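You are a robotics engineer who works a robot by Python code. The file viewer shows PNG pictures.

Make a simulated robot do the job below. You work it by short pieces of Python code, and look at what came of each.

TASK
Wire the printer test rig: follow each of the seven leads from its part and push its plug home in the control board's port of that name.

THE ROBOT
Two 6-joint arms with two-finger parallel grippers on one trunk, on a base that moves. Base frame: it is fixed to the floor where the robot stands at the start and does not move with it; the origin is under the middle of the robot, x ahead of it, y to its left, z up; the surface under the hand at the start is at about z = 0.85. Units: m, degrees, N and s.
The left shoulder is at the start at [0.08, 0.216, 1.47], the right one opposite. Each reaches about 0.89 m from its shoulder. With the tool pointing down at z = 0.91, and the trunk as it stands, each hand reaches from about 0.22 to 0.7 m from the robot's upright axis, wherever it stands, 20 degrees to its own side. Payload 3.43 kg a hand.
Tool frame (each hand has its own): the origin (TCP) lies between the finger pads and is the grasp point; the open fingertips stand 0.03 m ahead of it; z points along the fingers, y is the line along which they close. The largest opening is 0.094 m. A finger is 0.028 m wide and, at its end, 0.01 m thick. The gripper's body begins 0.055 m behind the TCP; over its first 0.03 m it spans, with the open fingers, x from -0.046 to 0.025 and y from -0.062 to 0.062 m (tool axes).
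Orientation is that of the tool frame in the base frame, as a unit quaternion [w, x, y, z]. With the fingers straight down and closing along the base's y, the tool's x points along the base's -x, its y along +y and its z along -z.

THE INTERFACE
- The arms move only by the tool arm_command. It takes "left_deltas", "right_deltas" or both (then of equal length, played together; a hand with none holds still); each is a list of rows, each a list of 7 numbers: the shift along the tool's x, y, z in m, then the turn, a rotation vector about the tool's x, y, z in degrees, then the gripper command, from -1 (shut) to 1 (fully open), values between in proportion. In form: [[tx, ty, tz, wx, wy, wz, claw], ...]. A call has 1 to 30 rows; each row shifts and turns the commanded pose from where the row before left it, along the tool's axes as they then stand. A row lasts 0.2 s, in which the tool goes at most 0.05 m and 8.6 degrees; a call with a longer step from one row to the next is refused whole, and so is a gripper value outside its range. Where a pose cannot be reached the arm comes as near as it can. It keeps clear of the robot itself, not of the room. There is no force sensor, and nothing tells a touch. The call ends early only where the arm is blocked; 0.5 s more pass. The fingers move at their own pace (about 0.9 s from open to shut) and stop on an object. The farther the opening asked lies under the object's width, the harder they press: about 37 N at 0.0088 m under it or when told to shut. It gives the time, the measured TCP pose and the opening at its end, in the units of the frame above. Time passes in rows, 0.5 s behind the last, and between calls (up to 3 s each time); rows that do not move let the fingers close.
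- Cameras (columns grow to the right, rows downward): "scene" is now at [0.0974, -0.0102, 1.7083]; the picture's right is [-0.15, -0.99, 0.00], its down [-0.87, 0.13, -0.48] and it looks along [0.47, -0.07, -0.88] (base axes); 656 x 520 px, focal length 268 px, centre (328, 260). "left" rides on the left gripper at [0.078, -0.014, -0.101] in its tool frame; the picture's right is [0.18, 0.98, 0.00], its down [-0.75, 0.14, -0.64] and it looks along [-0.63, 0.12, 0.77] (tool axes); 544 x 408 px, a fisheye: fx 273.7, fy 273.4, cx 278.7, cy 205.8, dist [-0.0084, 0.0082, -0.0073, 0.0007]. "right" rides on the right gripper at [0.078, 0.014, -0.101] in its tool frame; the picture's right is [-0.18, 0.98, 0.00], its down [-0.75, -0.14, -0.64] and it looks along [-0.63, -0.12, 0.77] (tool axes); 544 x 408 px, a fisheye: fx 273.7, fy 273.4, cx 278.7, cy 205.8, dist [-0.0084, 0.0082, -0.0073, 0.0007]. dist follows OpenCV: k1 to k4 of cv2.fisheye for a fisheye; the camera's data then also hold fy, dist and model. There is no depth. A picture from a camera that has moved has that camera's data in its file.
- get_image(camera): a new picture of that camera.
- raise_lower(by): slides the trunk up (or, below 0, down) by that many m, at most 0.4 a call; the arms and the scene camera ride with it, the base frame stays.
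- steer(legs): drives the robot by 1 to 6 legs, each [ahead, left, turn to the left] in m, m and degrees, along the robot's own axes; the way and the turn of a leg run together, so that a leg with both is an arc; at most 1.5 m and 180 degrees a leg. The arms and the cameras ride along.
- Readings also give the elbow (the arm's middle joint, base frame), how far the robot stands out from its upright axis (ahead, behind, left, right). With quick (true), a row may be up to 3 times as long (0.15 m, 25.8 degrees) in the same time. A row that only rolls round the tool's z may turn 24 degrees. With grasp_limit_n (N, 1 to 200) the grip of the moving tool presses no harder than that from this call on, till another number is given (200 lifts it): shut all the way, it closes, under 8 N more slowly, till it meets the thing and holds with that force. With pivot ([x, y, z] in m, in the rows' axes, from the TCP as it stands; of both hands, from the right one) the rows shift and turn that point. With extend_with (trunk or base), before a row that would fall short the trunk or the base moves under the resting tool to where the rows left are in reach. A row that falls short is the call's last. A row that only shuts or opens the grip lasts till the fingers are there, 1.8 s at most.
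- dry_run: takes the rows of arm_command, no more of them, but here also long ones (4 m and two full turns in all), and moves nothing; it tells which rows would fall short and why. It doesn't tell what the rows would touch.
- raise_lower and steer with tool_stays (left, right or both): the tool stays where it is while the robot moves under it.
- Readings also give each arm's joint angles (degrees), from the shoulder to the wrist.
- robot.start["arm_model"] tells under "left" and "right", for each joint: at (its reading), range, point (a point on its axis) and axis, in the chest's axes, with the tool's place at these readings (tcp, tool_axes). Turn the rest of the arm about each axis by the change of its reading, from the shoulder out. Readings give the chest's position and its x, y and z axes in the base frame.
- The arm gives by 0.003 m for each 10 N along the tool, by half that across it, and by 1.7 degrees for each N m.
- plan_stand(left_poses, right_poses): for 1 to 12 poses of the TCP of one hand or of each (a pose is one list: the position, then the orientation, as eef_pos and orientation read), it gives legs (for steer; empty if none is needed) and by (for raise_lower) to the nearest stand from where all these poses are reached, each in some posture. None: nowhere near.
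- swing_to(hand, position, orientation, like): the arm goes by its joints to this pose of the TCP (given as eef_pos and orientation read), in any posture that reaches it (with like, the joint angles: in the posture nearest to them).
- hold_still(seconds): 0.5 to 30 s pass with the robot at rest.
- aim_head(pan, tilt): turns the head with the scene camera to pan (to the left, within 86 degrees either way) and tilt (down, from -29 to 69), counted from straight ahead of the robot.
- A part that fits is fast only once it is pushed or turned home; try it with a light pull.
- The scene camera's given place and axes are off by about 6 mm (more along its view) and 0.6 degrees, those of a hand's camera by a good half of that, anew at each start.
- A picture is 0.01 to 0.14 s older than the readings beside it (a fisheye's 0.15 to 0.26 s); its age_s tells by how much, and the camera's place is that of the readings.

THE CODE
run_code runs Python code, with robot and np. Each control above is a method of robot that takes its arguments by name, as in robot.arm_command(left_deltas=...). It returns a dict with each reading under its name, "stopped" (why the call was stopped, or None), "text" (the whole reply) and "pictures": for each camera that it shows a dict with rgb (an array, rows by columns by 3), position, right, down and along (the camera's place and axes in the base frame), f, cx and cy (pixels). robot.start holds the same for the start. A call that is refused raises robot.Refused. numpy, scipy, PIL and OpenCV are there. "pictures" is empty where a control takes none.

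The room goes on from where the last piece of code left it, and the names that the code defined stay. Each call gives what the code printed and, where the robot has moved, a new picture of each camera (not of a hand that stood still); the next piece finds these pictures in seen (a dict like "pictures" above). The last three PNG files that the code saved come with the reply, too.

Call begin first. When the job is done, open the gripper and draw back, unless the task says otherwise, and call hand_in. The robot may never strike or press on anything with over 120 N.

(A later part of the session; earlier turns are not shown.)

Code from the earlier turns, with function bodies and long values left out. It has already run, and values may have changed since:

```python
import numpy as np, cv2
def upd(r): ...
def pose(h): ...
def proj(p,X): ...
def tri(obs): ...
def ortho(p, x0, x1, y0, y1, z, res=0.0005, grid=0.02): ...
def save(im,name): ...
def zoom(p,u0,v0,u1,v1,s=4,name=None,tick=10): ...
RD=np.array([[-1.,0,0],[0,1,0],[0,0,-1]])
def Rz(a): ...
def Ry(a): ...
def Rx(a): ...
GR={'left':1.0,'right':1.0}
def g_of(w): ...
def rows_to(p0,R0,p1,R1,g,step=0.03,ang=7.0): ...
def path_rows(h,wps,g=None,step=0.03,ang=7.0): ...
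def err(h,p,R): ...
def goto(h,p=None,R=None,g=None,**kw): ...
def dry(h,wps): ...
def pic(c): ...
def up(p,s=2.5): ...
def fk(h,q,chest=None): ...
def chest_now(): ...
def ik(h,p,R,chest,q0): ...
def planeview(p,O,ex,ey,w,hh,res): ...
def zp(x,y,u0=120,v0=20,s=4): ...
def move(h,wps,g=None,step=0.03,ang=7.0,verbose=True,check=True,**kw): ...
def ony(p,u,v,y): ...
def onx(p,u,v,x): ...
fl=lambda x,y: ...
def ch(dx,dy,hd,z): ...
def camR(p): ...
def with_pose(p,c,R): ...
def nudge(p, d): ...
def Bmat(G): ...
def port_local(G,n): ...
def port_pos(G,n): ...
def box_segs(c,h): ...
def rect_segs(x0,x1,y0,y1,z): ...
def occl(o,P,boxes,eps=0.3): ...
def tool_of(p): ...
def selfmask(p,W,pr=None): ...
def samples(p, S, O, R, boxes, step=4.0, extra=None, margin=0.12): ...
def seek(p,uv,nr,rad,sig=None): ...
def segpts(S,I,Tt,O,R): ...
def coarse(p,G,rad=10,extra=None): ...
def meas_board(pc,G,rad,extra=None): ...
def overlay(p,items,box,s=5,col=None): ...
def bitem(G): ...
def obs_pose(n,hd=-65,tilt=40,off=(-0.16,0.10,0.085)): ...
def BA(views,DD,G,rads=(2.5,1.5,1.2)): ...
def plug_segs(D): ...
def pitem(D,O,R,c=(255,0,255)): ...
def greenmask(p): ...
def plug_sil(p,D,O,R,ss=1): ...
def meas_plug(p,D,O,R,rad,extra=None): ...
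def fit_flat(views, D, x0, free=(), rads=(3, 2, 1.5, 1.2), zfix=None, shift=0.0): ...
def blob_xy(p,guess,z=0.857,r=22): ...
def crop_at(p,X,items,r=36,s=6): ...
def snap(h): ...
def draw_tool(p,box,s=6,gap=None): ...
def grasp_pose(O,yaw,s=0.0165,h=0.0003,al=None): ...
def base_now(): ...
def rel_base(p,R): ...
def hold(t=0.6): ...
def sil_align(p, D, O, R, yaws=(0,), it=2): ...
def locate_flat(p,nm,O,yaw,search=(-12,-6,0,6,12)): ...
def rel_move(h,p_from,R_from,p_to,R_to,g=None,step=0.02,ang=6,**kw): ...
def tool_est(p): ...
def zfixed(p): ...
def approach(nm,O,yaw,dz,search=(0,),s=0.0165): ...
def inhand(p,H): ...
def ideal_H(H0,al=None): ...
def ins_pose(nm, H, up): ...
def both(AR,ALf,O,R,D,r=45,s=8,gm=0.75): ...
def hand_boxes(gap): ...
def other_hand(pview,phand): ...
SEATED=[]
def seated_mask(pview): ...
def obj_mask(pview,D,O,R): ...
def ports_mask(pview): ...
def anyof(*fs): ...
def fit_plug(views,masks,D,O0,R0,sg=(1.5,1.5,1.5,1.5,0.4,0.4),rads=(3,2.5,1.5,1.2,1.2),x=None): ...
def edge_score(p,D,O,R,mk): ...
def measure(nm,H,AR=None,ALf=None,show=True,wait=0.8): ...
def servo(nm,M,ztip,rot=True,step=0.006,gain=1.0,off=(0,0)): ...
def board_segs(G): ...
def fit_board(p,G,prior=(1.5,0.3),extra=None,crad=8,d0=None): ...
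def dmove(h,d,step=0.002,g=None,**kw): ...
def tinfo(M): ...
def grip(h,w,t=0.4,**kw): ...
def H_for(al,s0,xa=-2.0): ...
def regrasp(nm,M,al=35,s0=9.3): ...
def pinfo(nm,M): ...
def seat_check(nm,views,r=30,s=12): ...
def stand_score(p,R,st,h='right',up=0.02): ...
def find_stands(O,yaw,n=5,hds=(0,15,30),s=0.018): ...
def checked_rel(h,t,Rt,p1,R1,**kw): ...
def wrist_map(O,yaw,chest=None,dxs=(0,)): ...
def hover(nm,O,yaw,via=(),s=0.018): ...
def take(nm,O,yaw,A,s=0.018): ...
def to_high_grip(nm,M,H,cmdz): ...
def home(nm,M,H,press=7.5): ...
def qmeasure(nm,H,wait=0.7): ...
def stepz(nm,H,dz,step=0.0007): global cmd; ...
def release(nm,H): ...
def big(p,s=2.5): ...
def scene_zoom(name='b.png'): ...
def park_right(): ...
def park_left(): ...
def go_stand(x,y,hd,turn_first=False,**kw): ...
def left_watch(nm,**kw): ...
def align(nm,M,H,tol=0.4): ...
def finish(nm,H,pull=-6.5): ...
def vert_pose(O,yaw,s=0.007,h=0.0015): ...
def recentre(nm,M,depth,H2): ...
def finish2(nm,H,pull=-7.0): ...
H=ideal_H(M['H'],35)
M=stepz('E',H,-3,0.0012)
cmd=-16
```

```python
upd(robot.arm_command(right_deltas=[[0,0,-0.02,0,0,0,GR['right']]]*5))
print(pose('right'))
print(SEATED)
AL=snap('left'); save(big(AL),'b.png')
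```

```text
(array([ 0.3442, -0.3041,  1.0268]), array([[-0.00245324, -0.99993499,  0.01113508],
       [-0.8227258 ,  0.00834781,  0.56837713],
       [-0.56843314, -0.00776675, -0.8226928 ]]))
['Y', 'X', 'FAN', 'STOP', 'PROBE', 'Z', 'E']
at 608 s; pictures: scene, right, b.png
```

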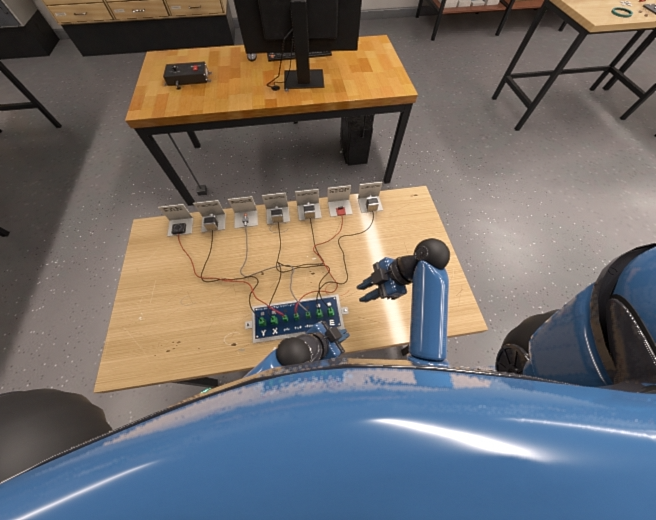

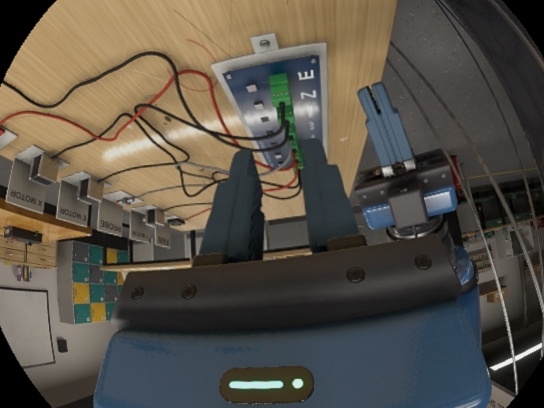

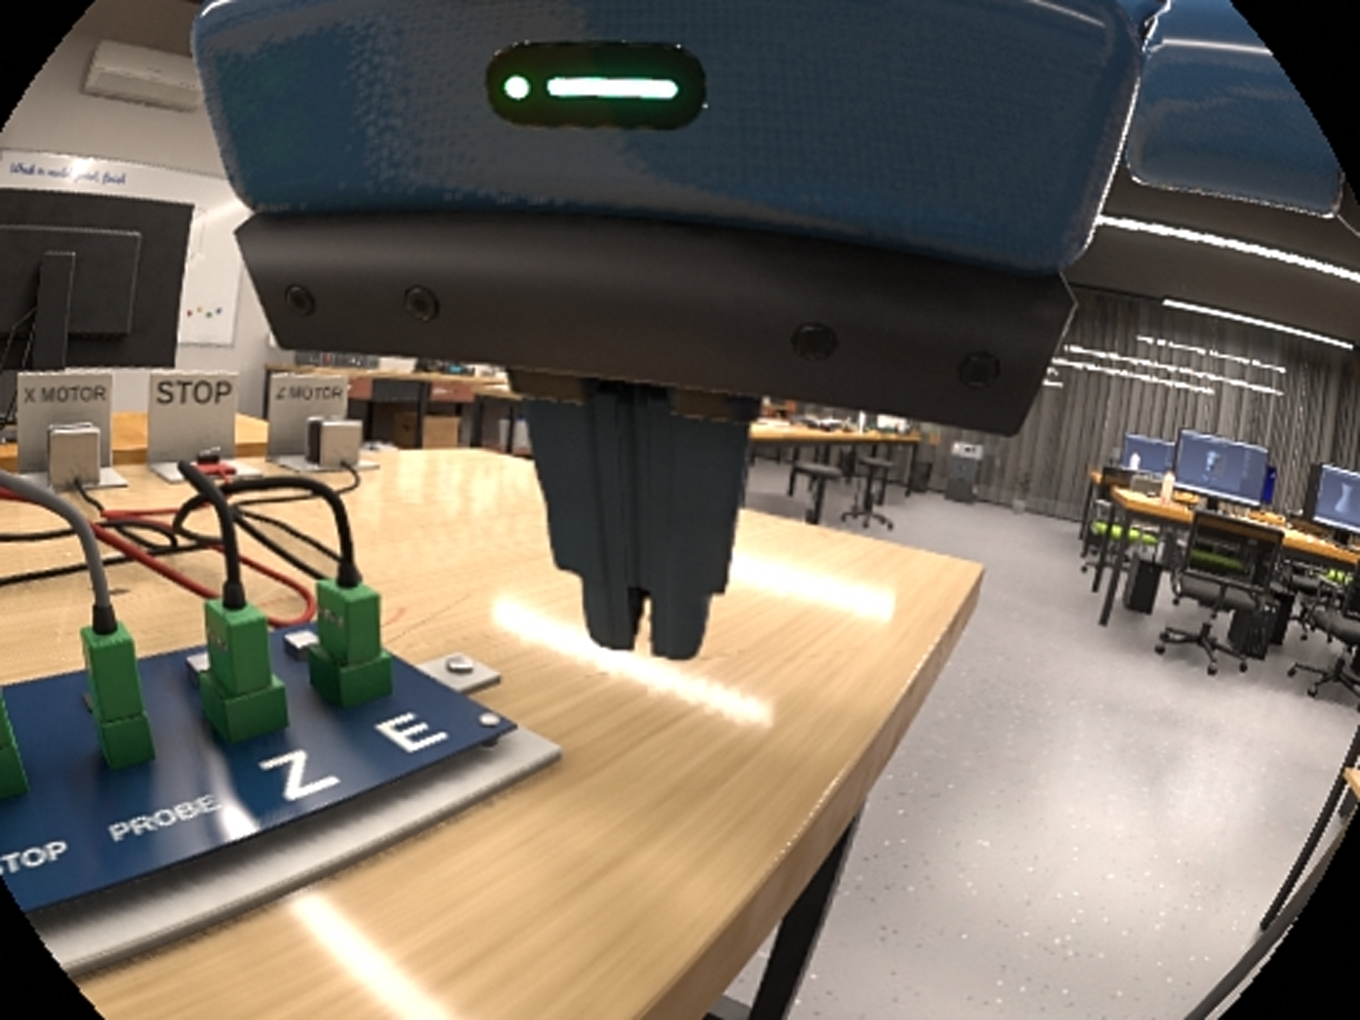

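```python
ims=[]
order=['E','Z','PROBE','STOP','FAN','X','Y']
for i,nm in enumerate(order):
    po,Ro=obs_pose(nm)
    if i: move('left',[(po,Ro)])
    hold(0.6); AL=snap('left')
    im=seat_check(nm,[AL],r=30,s=7); ims.append(im)
ims.append(np.zeros_like(ims[0]))
save(np.vstack([np.hstack(ims[:4]),np.hstack(ims[4:])]),'a.png')
```

```text
E shoulder over port [0.12 0.16 0.19] tilt [ 0.4  0.1 -2. ] res 0.16 [63]
left at [0.2513, -0.1786, 0.9363] err [-0.7  0.6  3.1] [ 0.12 -0.04 -0.12] gap 0.0024 q [-49.0, -28.7, 0.0, 118.0, 12.8, -51.1, -20.4]
Z shoulder over port [ 0.12 -0.09  0.43] tilt [ 0.2 -0.1  0.3] res 0.17 [70]
left at [0.2522, -0.1449, 0.9319] err [ 0.2 -1.7 -1.3] [ 0.08 -0.32 -0.1 ] gap 0.0024 q [-40.0, -32.6, 0.0, 119.4, 20.0, -51.1, -32.6]
PROBE shoulder over port [-0.05 -0.36  0.4 ] tilt [-0.4  0.1 -0.2] res 0.16 [60]
left at [0.2539, -0.1053, 0.9326] err [ 1.9  1.9 -0.6] [-0.38  0.19  0.1 ] gap 0.0024 q [-25.7, -35.8, 0.0, 120.9, 29.9, -55.8, -49.5]
STOP shoulder over port [ 0.33 -0.09  0.48] tilt [ 0.4 -0.5 -2.6] res 0.14 [55]
left at [0.2524, -0.0731, 0.9352] err [ 0.4 -1.9  2. ] [-0.05 -0.44  0.09] gap 0.0024 q [-12.5, -38.2, 0.0, 122.2, 35.2, -61.6, -63.3]
FAN shoulder over port [0.35 0.07 0.29] tilt [ 0.4  0.1 -2.7] res 0.13 [58]
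left at [0.2512, -0.0351, 0.932] err [-0.8  0.1 -1.2] [ 0.2   0.08 -0.08] gap 0.0024 q [6.4, -38.4, 0.0, 122.0, 39.4, -73.1, -79.5]
X shoulder over port [0.25 0.12 0.2 ] tilt [ 1.  -0.3 -2. ] res 0.16 [62]
Traceback (most recent call last):
  File "code115", line 5, in <module>
    if i: move('left',[(po,Ro)])
          ~~~~^^^^^^^^^^^^^^^^^^
  File "code14", line 6, in move
    if 'every row is in reach' not in t: raise RuntimeError(t)
                                         ^^^^^^^^^^^^^^^^^^^^^
RuntimeError: left hand would fall short: row 1, 2 (row 1: the arm would meet the robot's body; short by 0.003 m and 0.0 degrees; no clear posture reaches the last pose from here; it does with the base 0.1 m ahead and 0.0 to the left; it does with the tool turned by [6.0, 12.0, -7.0] degrees about the base axes; with extend_with the robot looks for a place from which the rows are in reach)
at 616 s; pictures: scene, left
```

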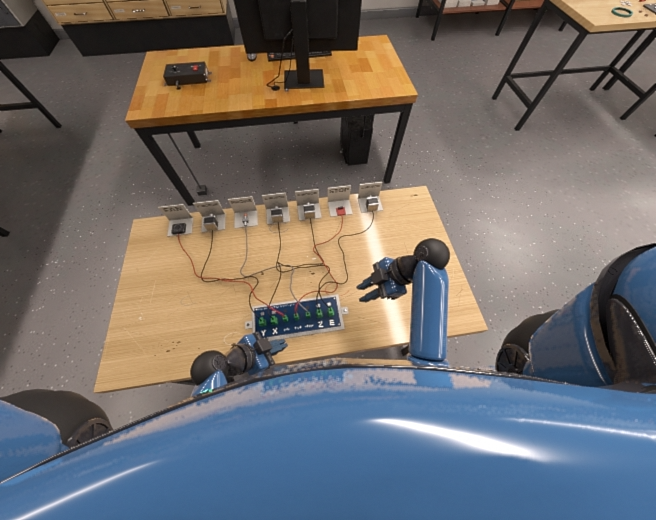

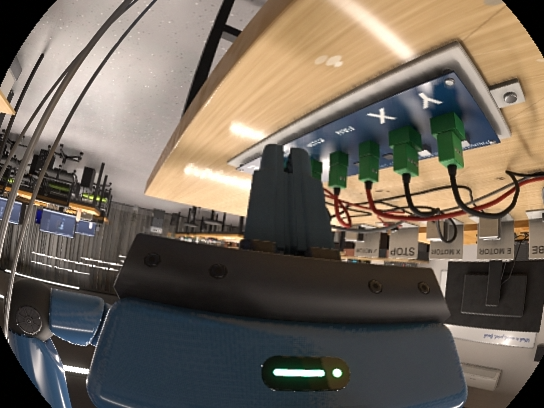

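```python
im=seat_check('Y',[AL],r=30,s=7); ims.append(im)
ims.append(np.zeros_like(ims[0]))
save(np.vstack([np.hstack(ims[:4]),np.hstack(ims[4:])]),'a.png')
save(big(AL),'b.png')
```

```text
Y shoulder over port [ 0.36 -0.07  0.37] tilt [-0.6 -0.2 -1. ] res 0.11 [79]
at 616 s; pictures: a.png, b.png
```

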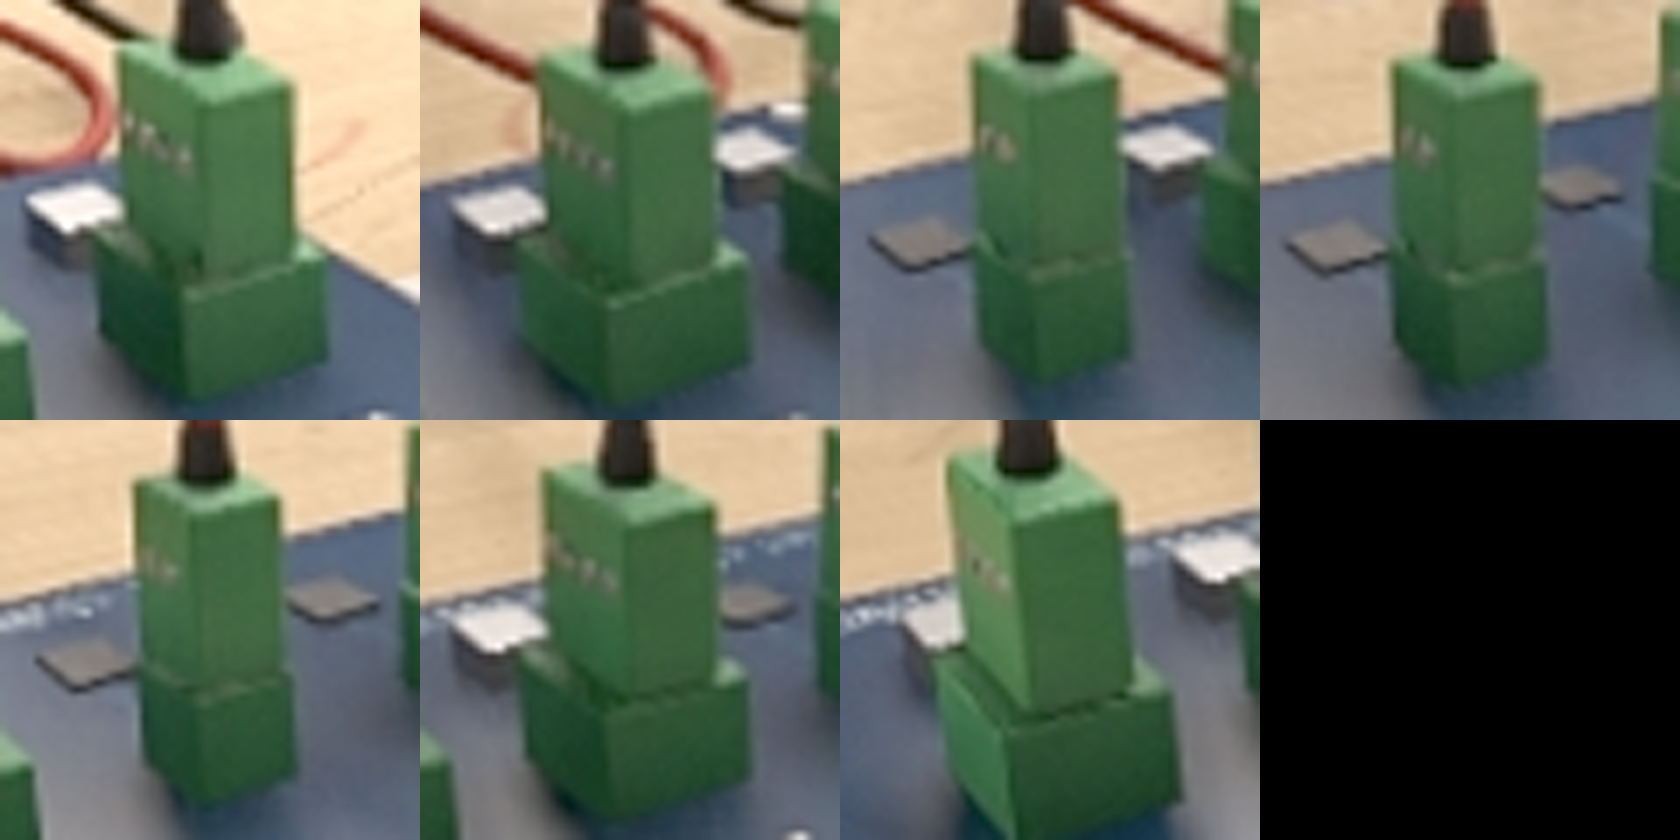

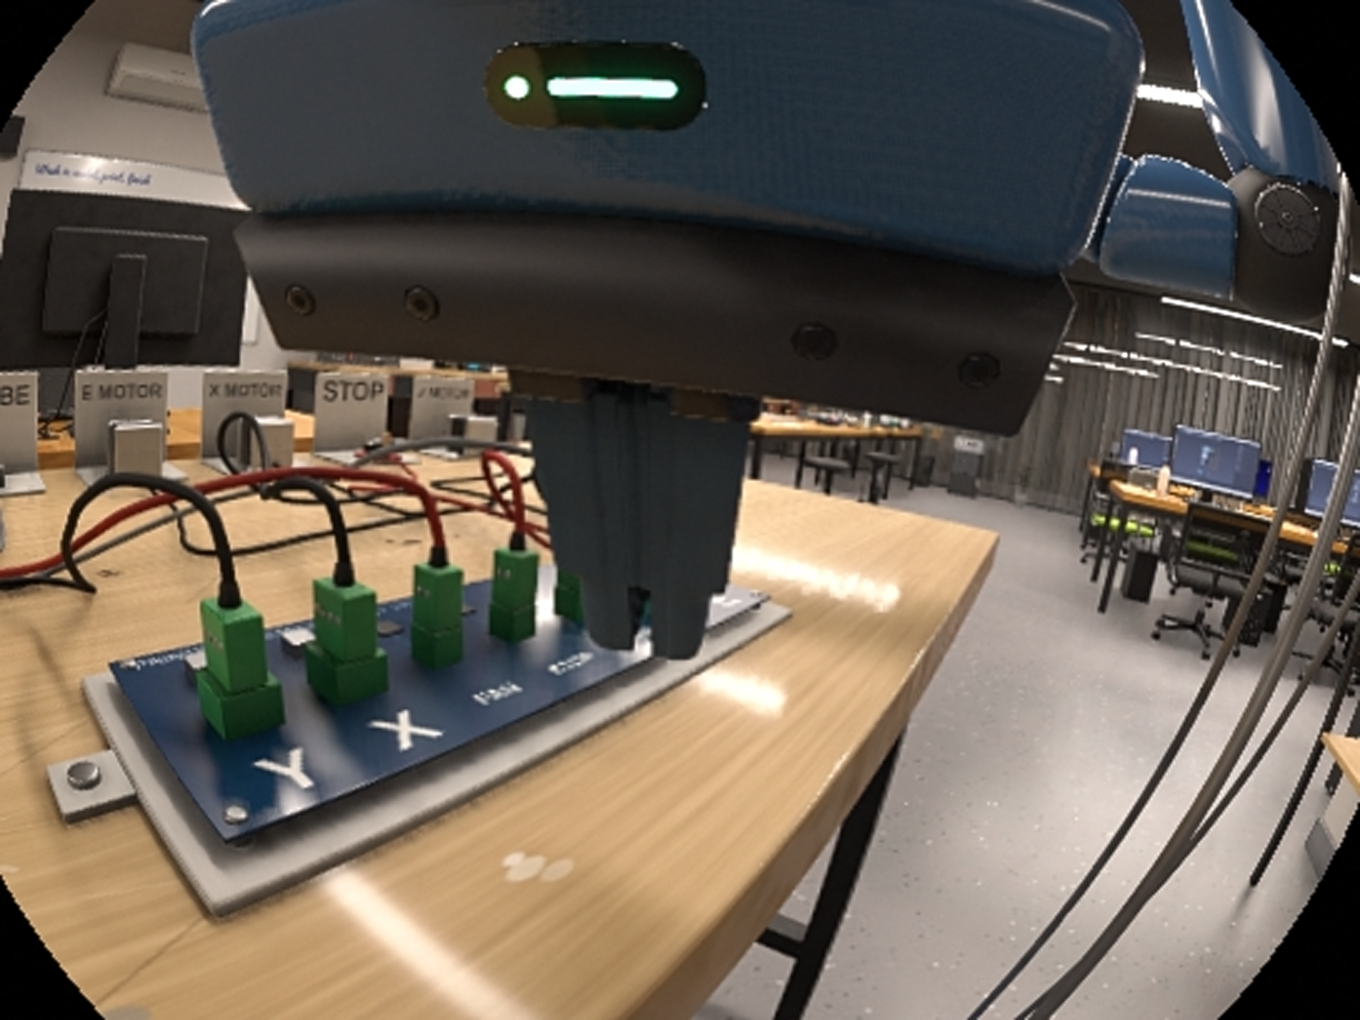

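```python
p,R=pose('left')
move('left',[(p+np.array([0,0.0,0.08]),R)])
park_left()
p,R=pose('right')
move('right',[(p+np.array([0,-0.08,0.07]),R)])
upd(robot.arm_command(left_deltas=[[0,0,0,0,0,0,1]]*3,right_deltas=[[0,0,0,0,0,0,1]]*3))
hold(2.0)
print(pose('left')[0],pose('right')[0])
scene_zoom()
```

```text
left at [0.249, -0.0346, 1.0108] err [-2.3  0.6 -1.3] [ 0.08 -0.    0.18] gap 0.0024 q [6.6, -40.3, 0.0, 136.9, 37.5, -83.4, -71.3]
Traceback (most recent call last):
  File "code117", line 3, in <module>
    park_left()
    ~~~~~~~~~^^
  File "code59", line 7, in park_left
    move('left',[(p+[0,0.02,0.04],R),rel_base([0.33,0.17,1.0],Rz(-40)@Ry(-30)@RD),rel_base([0.42,0.28,1.08],Rz(-10)@Ry(-35)@RD)])
    ~~~~^^^^^^^^^^^^^^^^^^^^^^^^^^^^^^^^^^^^^^^^^^^^^^^^^^^^^^^^^^^^^^^^^^^^^^^^^^^^^^^^^^^^^^^^^^^^^^^^^^^^^^^^^^^^^^^^^^^^^^^^^
  File "code14", line 6, in move
    if 'every row is in reach' not in t: raise RuntimeError(t)
                                         ^^^^^^^^^^^^^^^^^^^^^
RuntimeError: left hand would fall short: row 2 (row 2: the arm would meet the robot's body; short by 0.014 m and 0.0 degrees; another posture of the arm reaches the last pose; with extend_with the robot looks for a place from which the rows are in reach)
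at 617 s; pictures: scene, left
```

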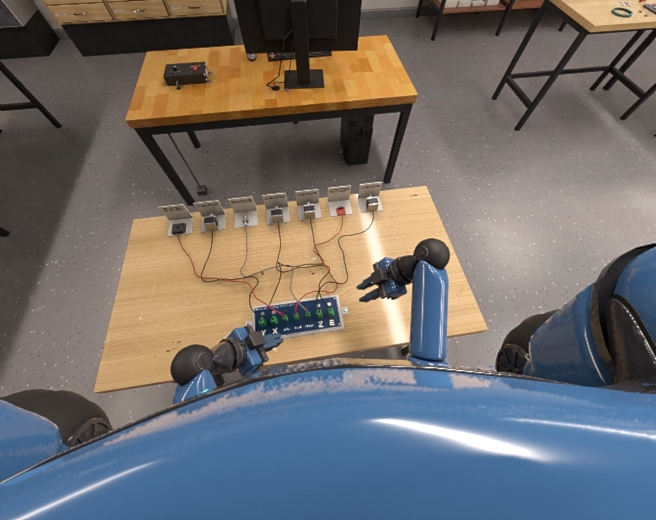

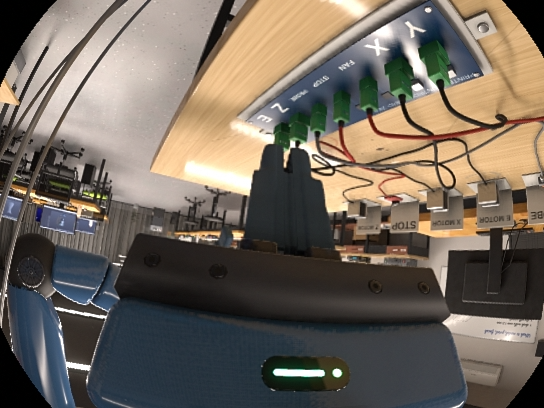

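```python
p,R=pose('left')
move('left',[(p+np.array([0.05,0.0,0.02]),R),(np.array([0.34,0.04,1.06]),Rz(-40)@Ry(-30)@RD),(np.array([0.40,0.18,1.10]),Rz(-10)@Ry(-30)@RD)])
p,R=pose('right')
move('right',[(p+np.array([0,-0.08,0.07]),R)])
upd(robot.arm_command(left_deltas=[[0,0,0,0,0,0,1]]*3,right_deltas=[[0,0,0,0,0,0,1]]*3))
GR['left']=1; GR['right']=1
hold(2.0)
print(pose('left')[0],pose('right')[0])
scene_zoom()
```

```text
left at [0.4013, 0.1789, 1.098] err [ 1.3 -1.1 -2. ] [-0.18  0.1  -0.39] gap 0.0024 q [30.0, -8.5, 0.0, 137.4, 19.7, -104.3, -31.1]
Traceback (most recent call last):
  File "code118", line 4, in <module>
    move('right',[(p+np.array([0,-0.08,0.07]),R)])
    ~~~~^^^^^^^^^^^^^^^^^^^^^^^^^^^^^^^^^^^^^^^^^^
  File "code14", line 6, in move
    if 'every row is in reach' not in t: raise RuntimeError(t)
                                         ^^^^^^^^^^^^^^^^^^^^^
RuntimeError: right hand would fall short: row 1, 2, 3, 4 (row 1: joint 5 at its end (1 is at the shoulder); short by 0.029 m and 0.0 degrees; no clear posture reaches the last pose from here; it does with the base 0.0 m ahead and -0.2 to the left; it does with the tool turned by [-21.0, -17.0, -12.0] degrees about the base axes; with extend_with the robot looks for a place from which the rows are in reach)
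at 620 s; pictures: scene, left
```

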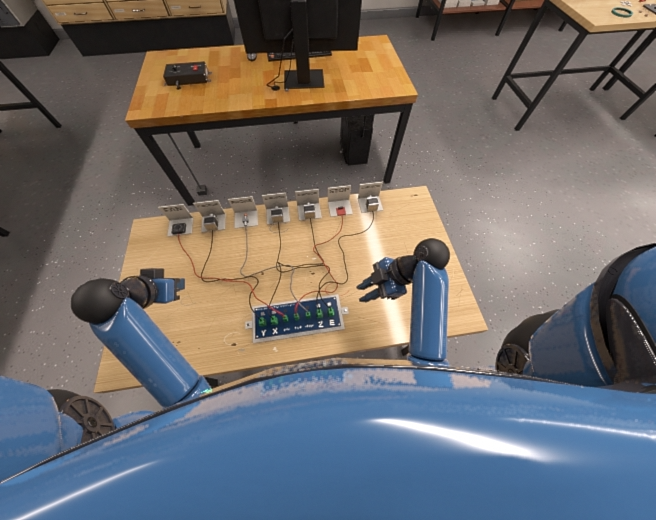

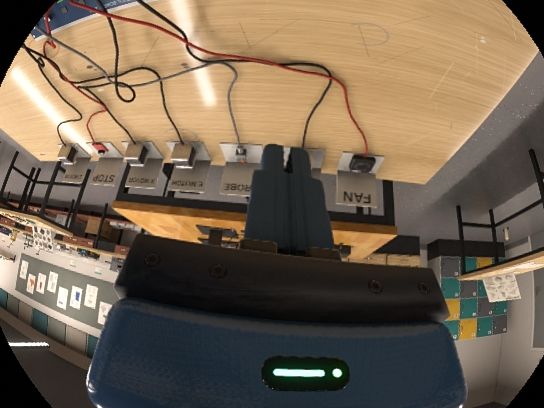

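```python
move('right',[(np.array([0.36,-0.32,1.03]),Rz(50)@Ry(-35)@RD),(np.array([0.40,-0.42,1.09]),Rz(15)@Ry(-35)@RD)])
upd(robot.arm_command(left_deltas=[[0,0,0,0,0,0,1]]*3,right_deltas=[[0,0,0,0,0,0,1]]*3))
GR['left']=1; GR['right']=1
hold(2.0)
print(pose('left')[0],pose('right')[0])
scene_zoom()
```

```text
right at [0.3992, -0.4214, 1.0905] err [-0.8 -1.4  0.5] [ 0.38  0.08 -0.18] gap 0.0261 q [24.1, -14.5, 0.0, 139.1, 21.6, -95.8, -31.3]
[0.4014 0.1797 1.0974] [ 0.3996 -0.4214  1.0904]
at 626 s; pictures: scene, right, left, b.png
```

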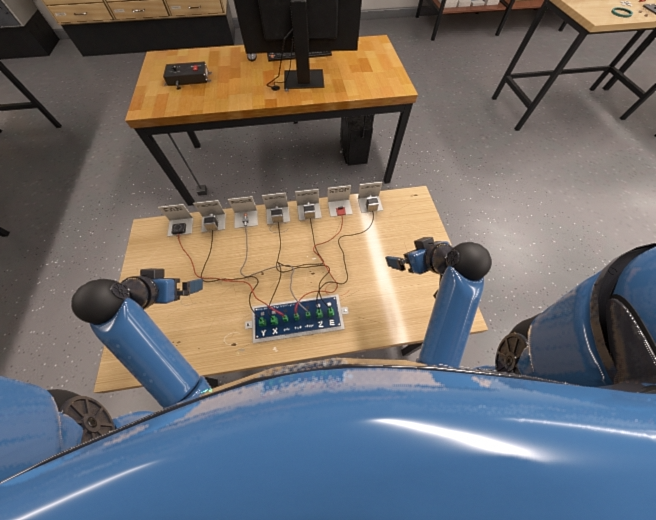

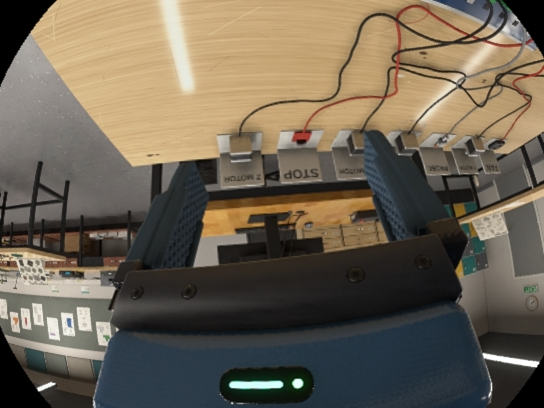

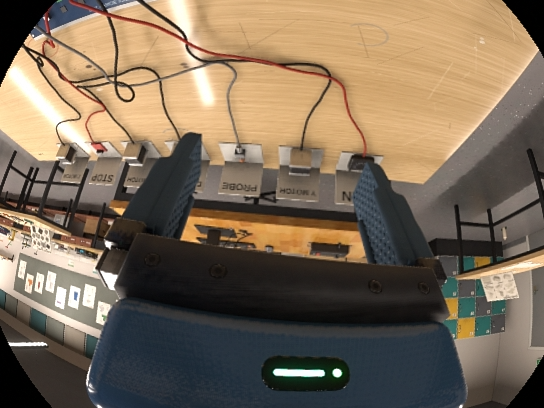

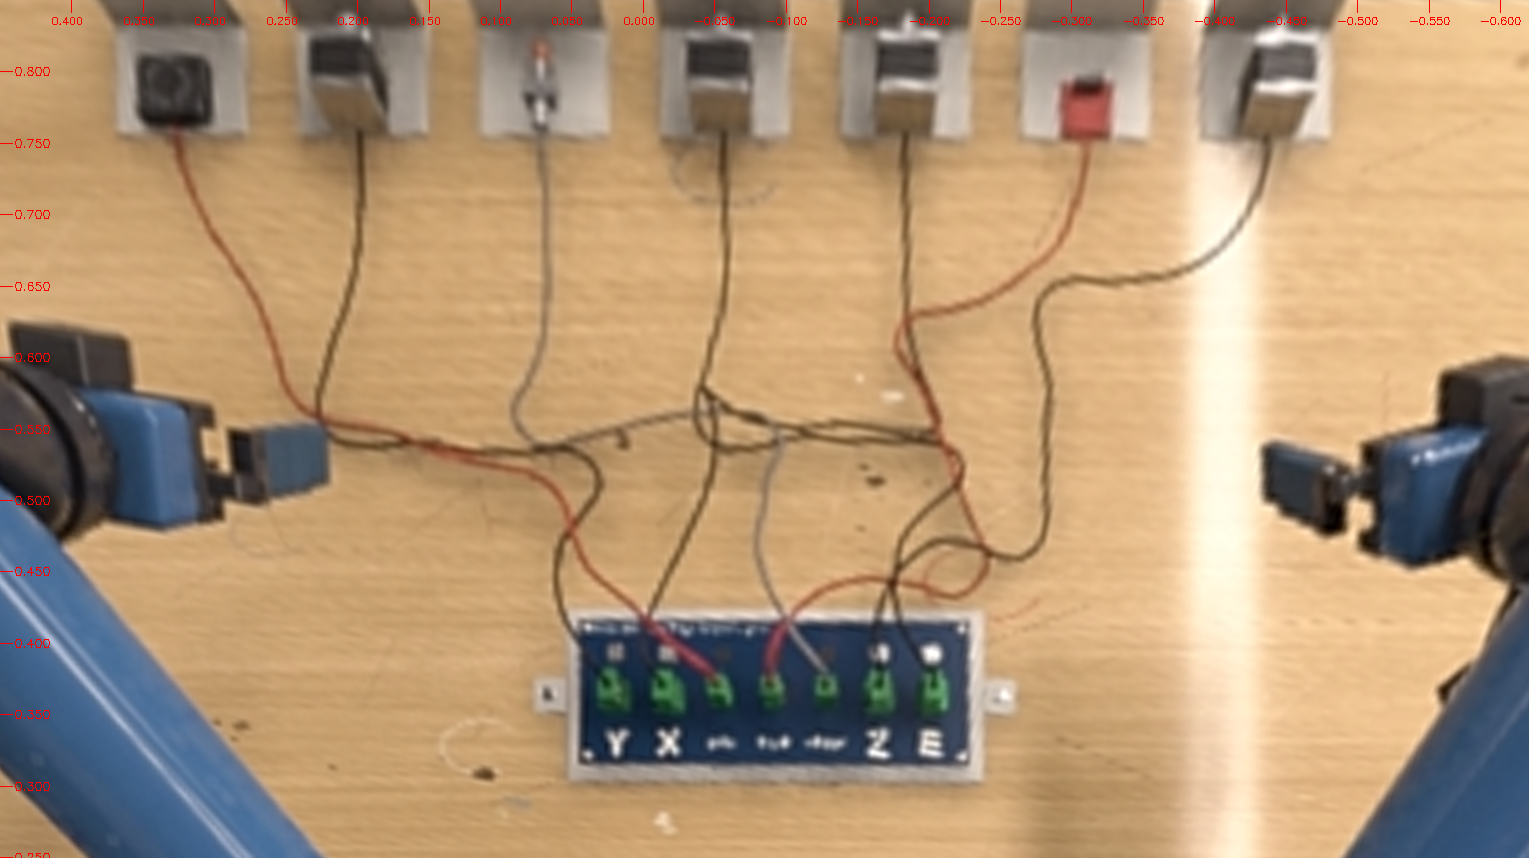

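Request:
hand_in()

```text
Handed in.
```

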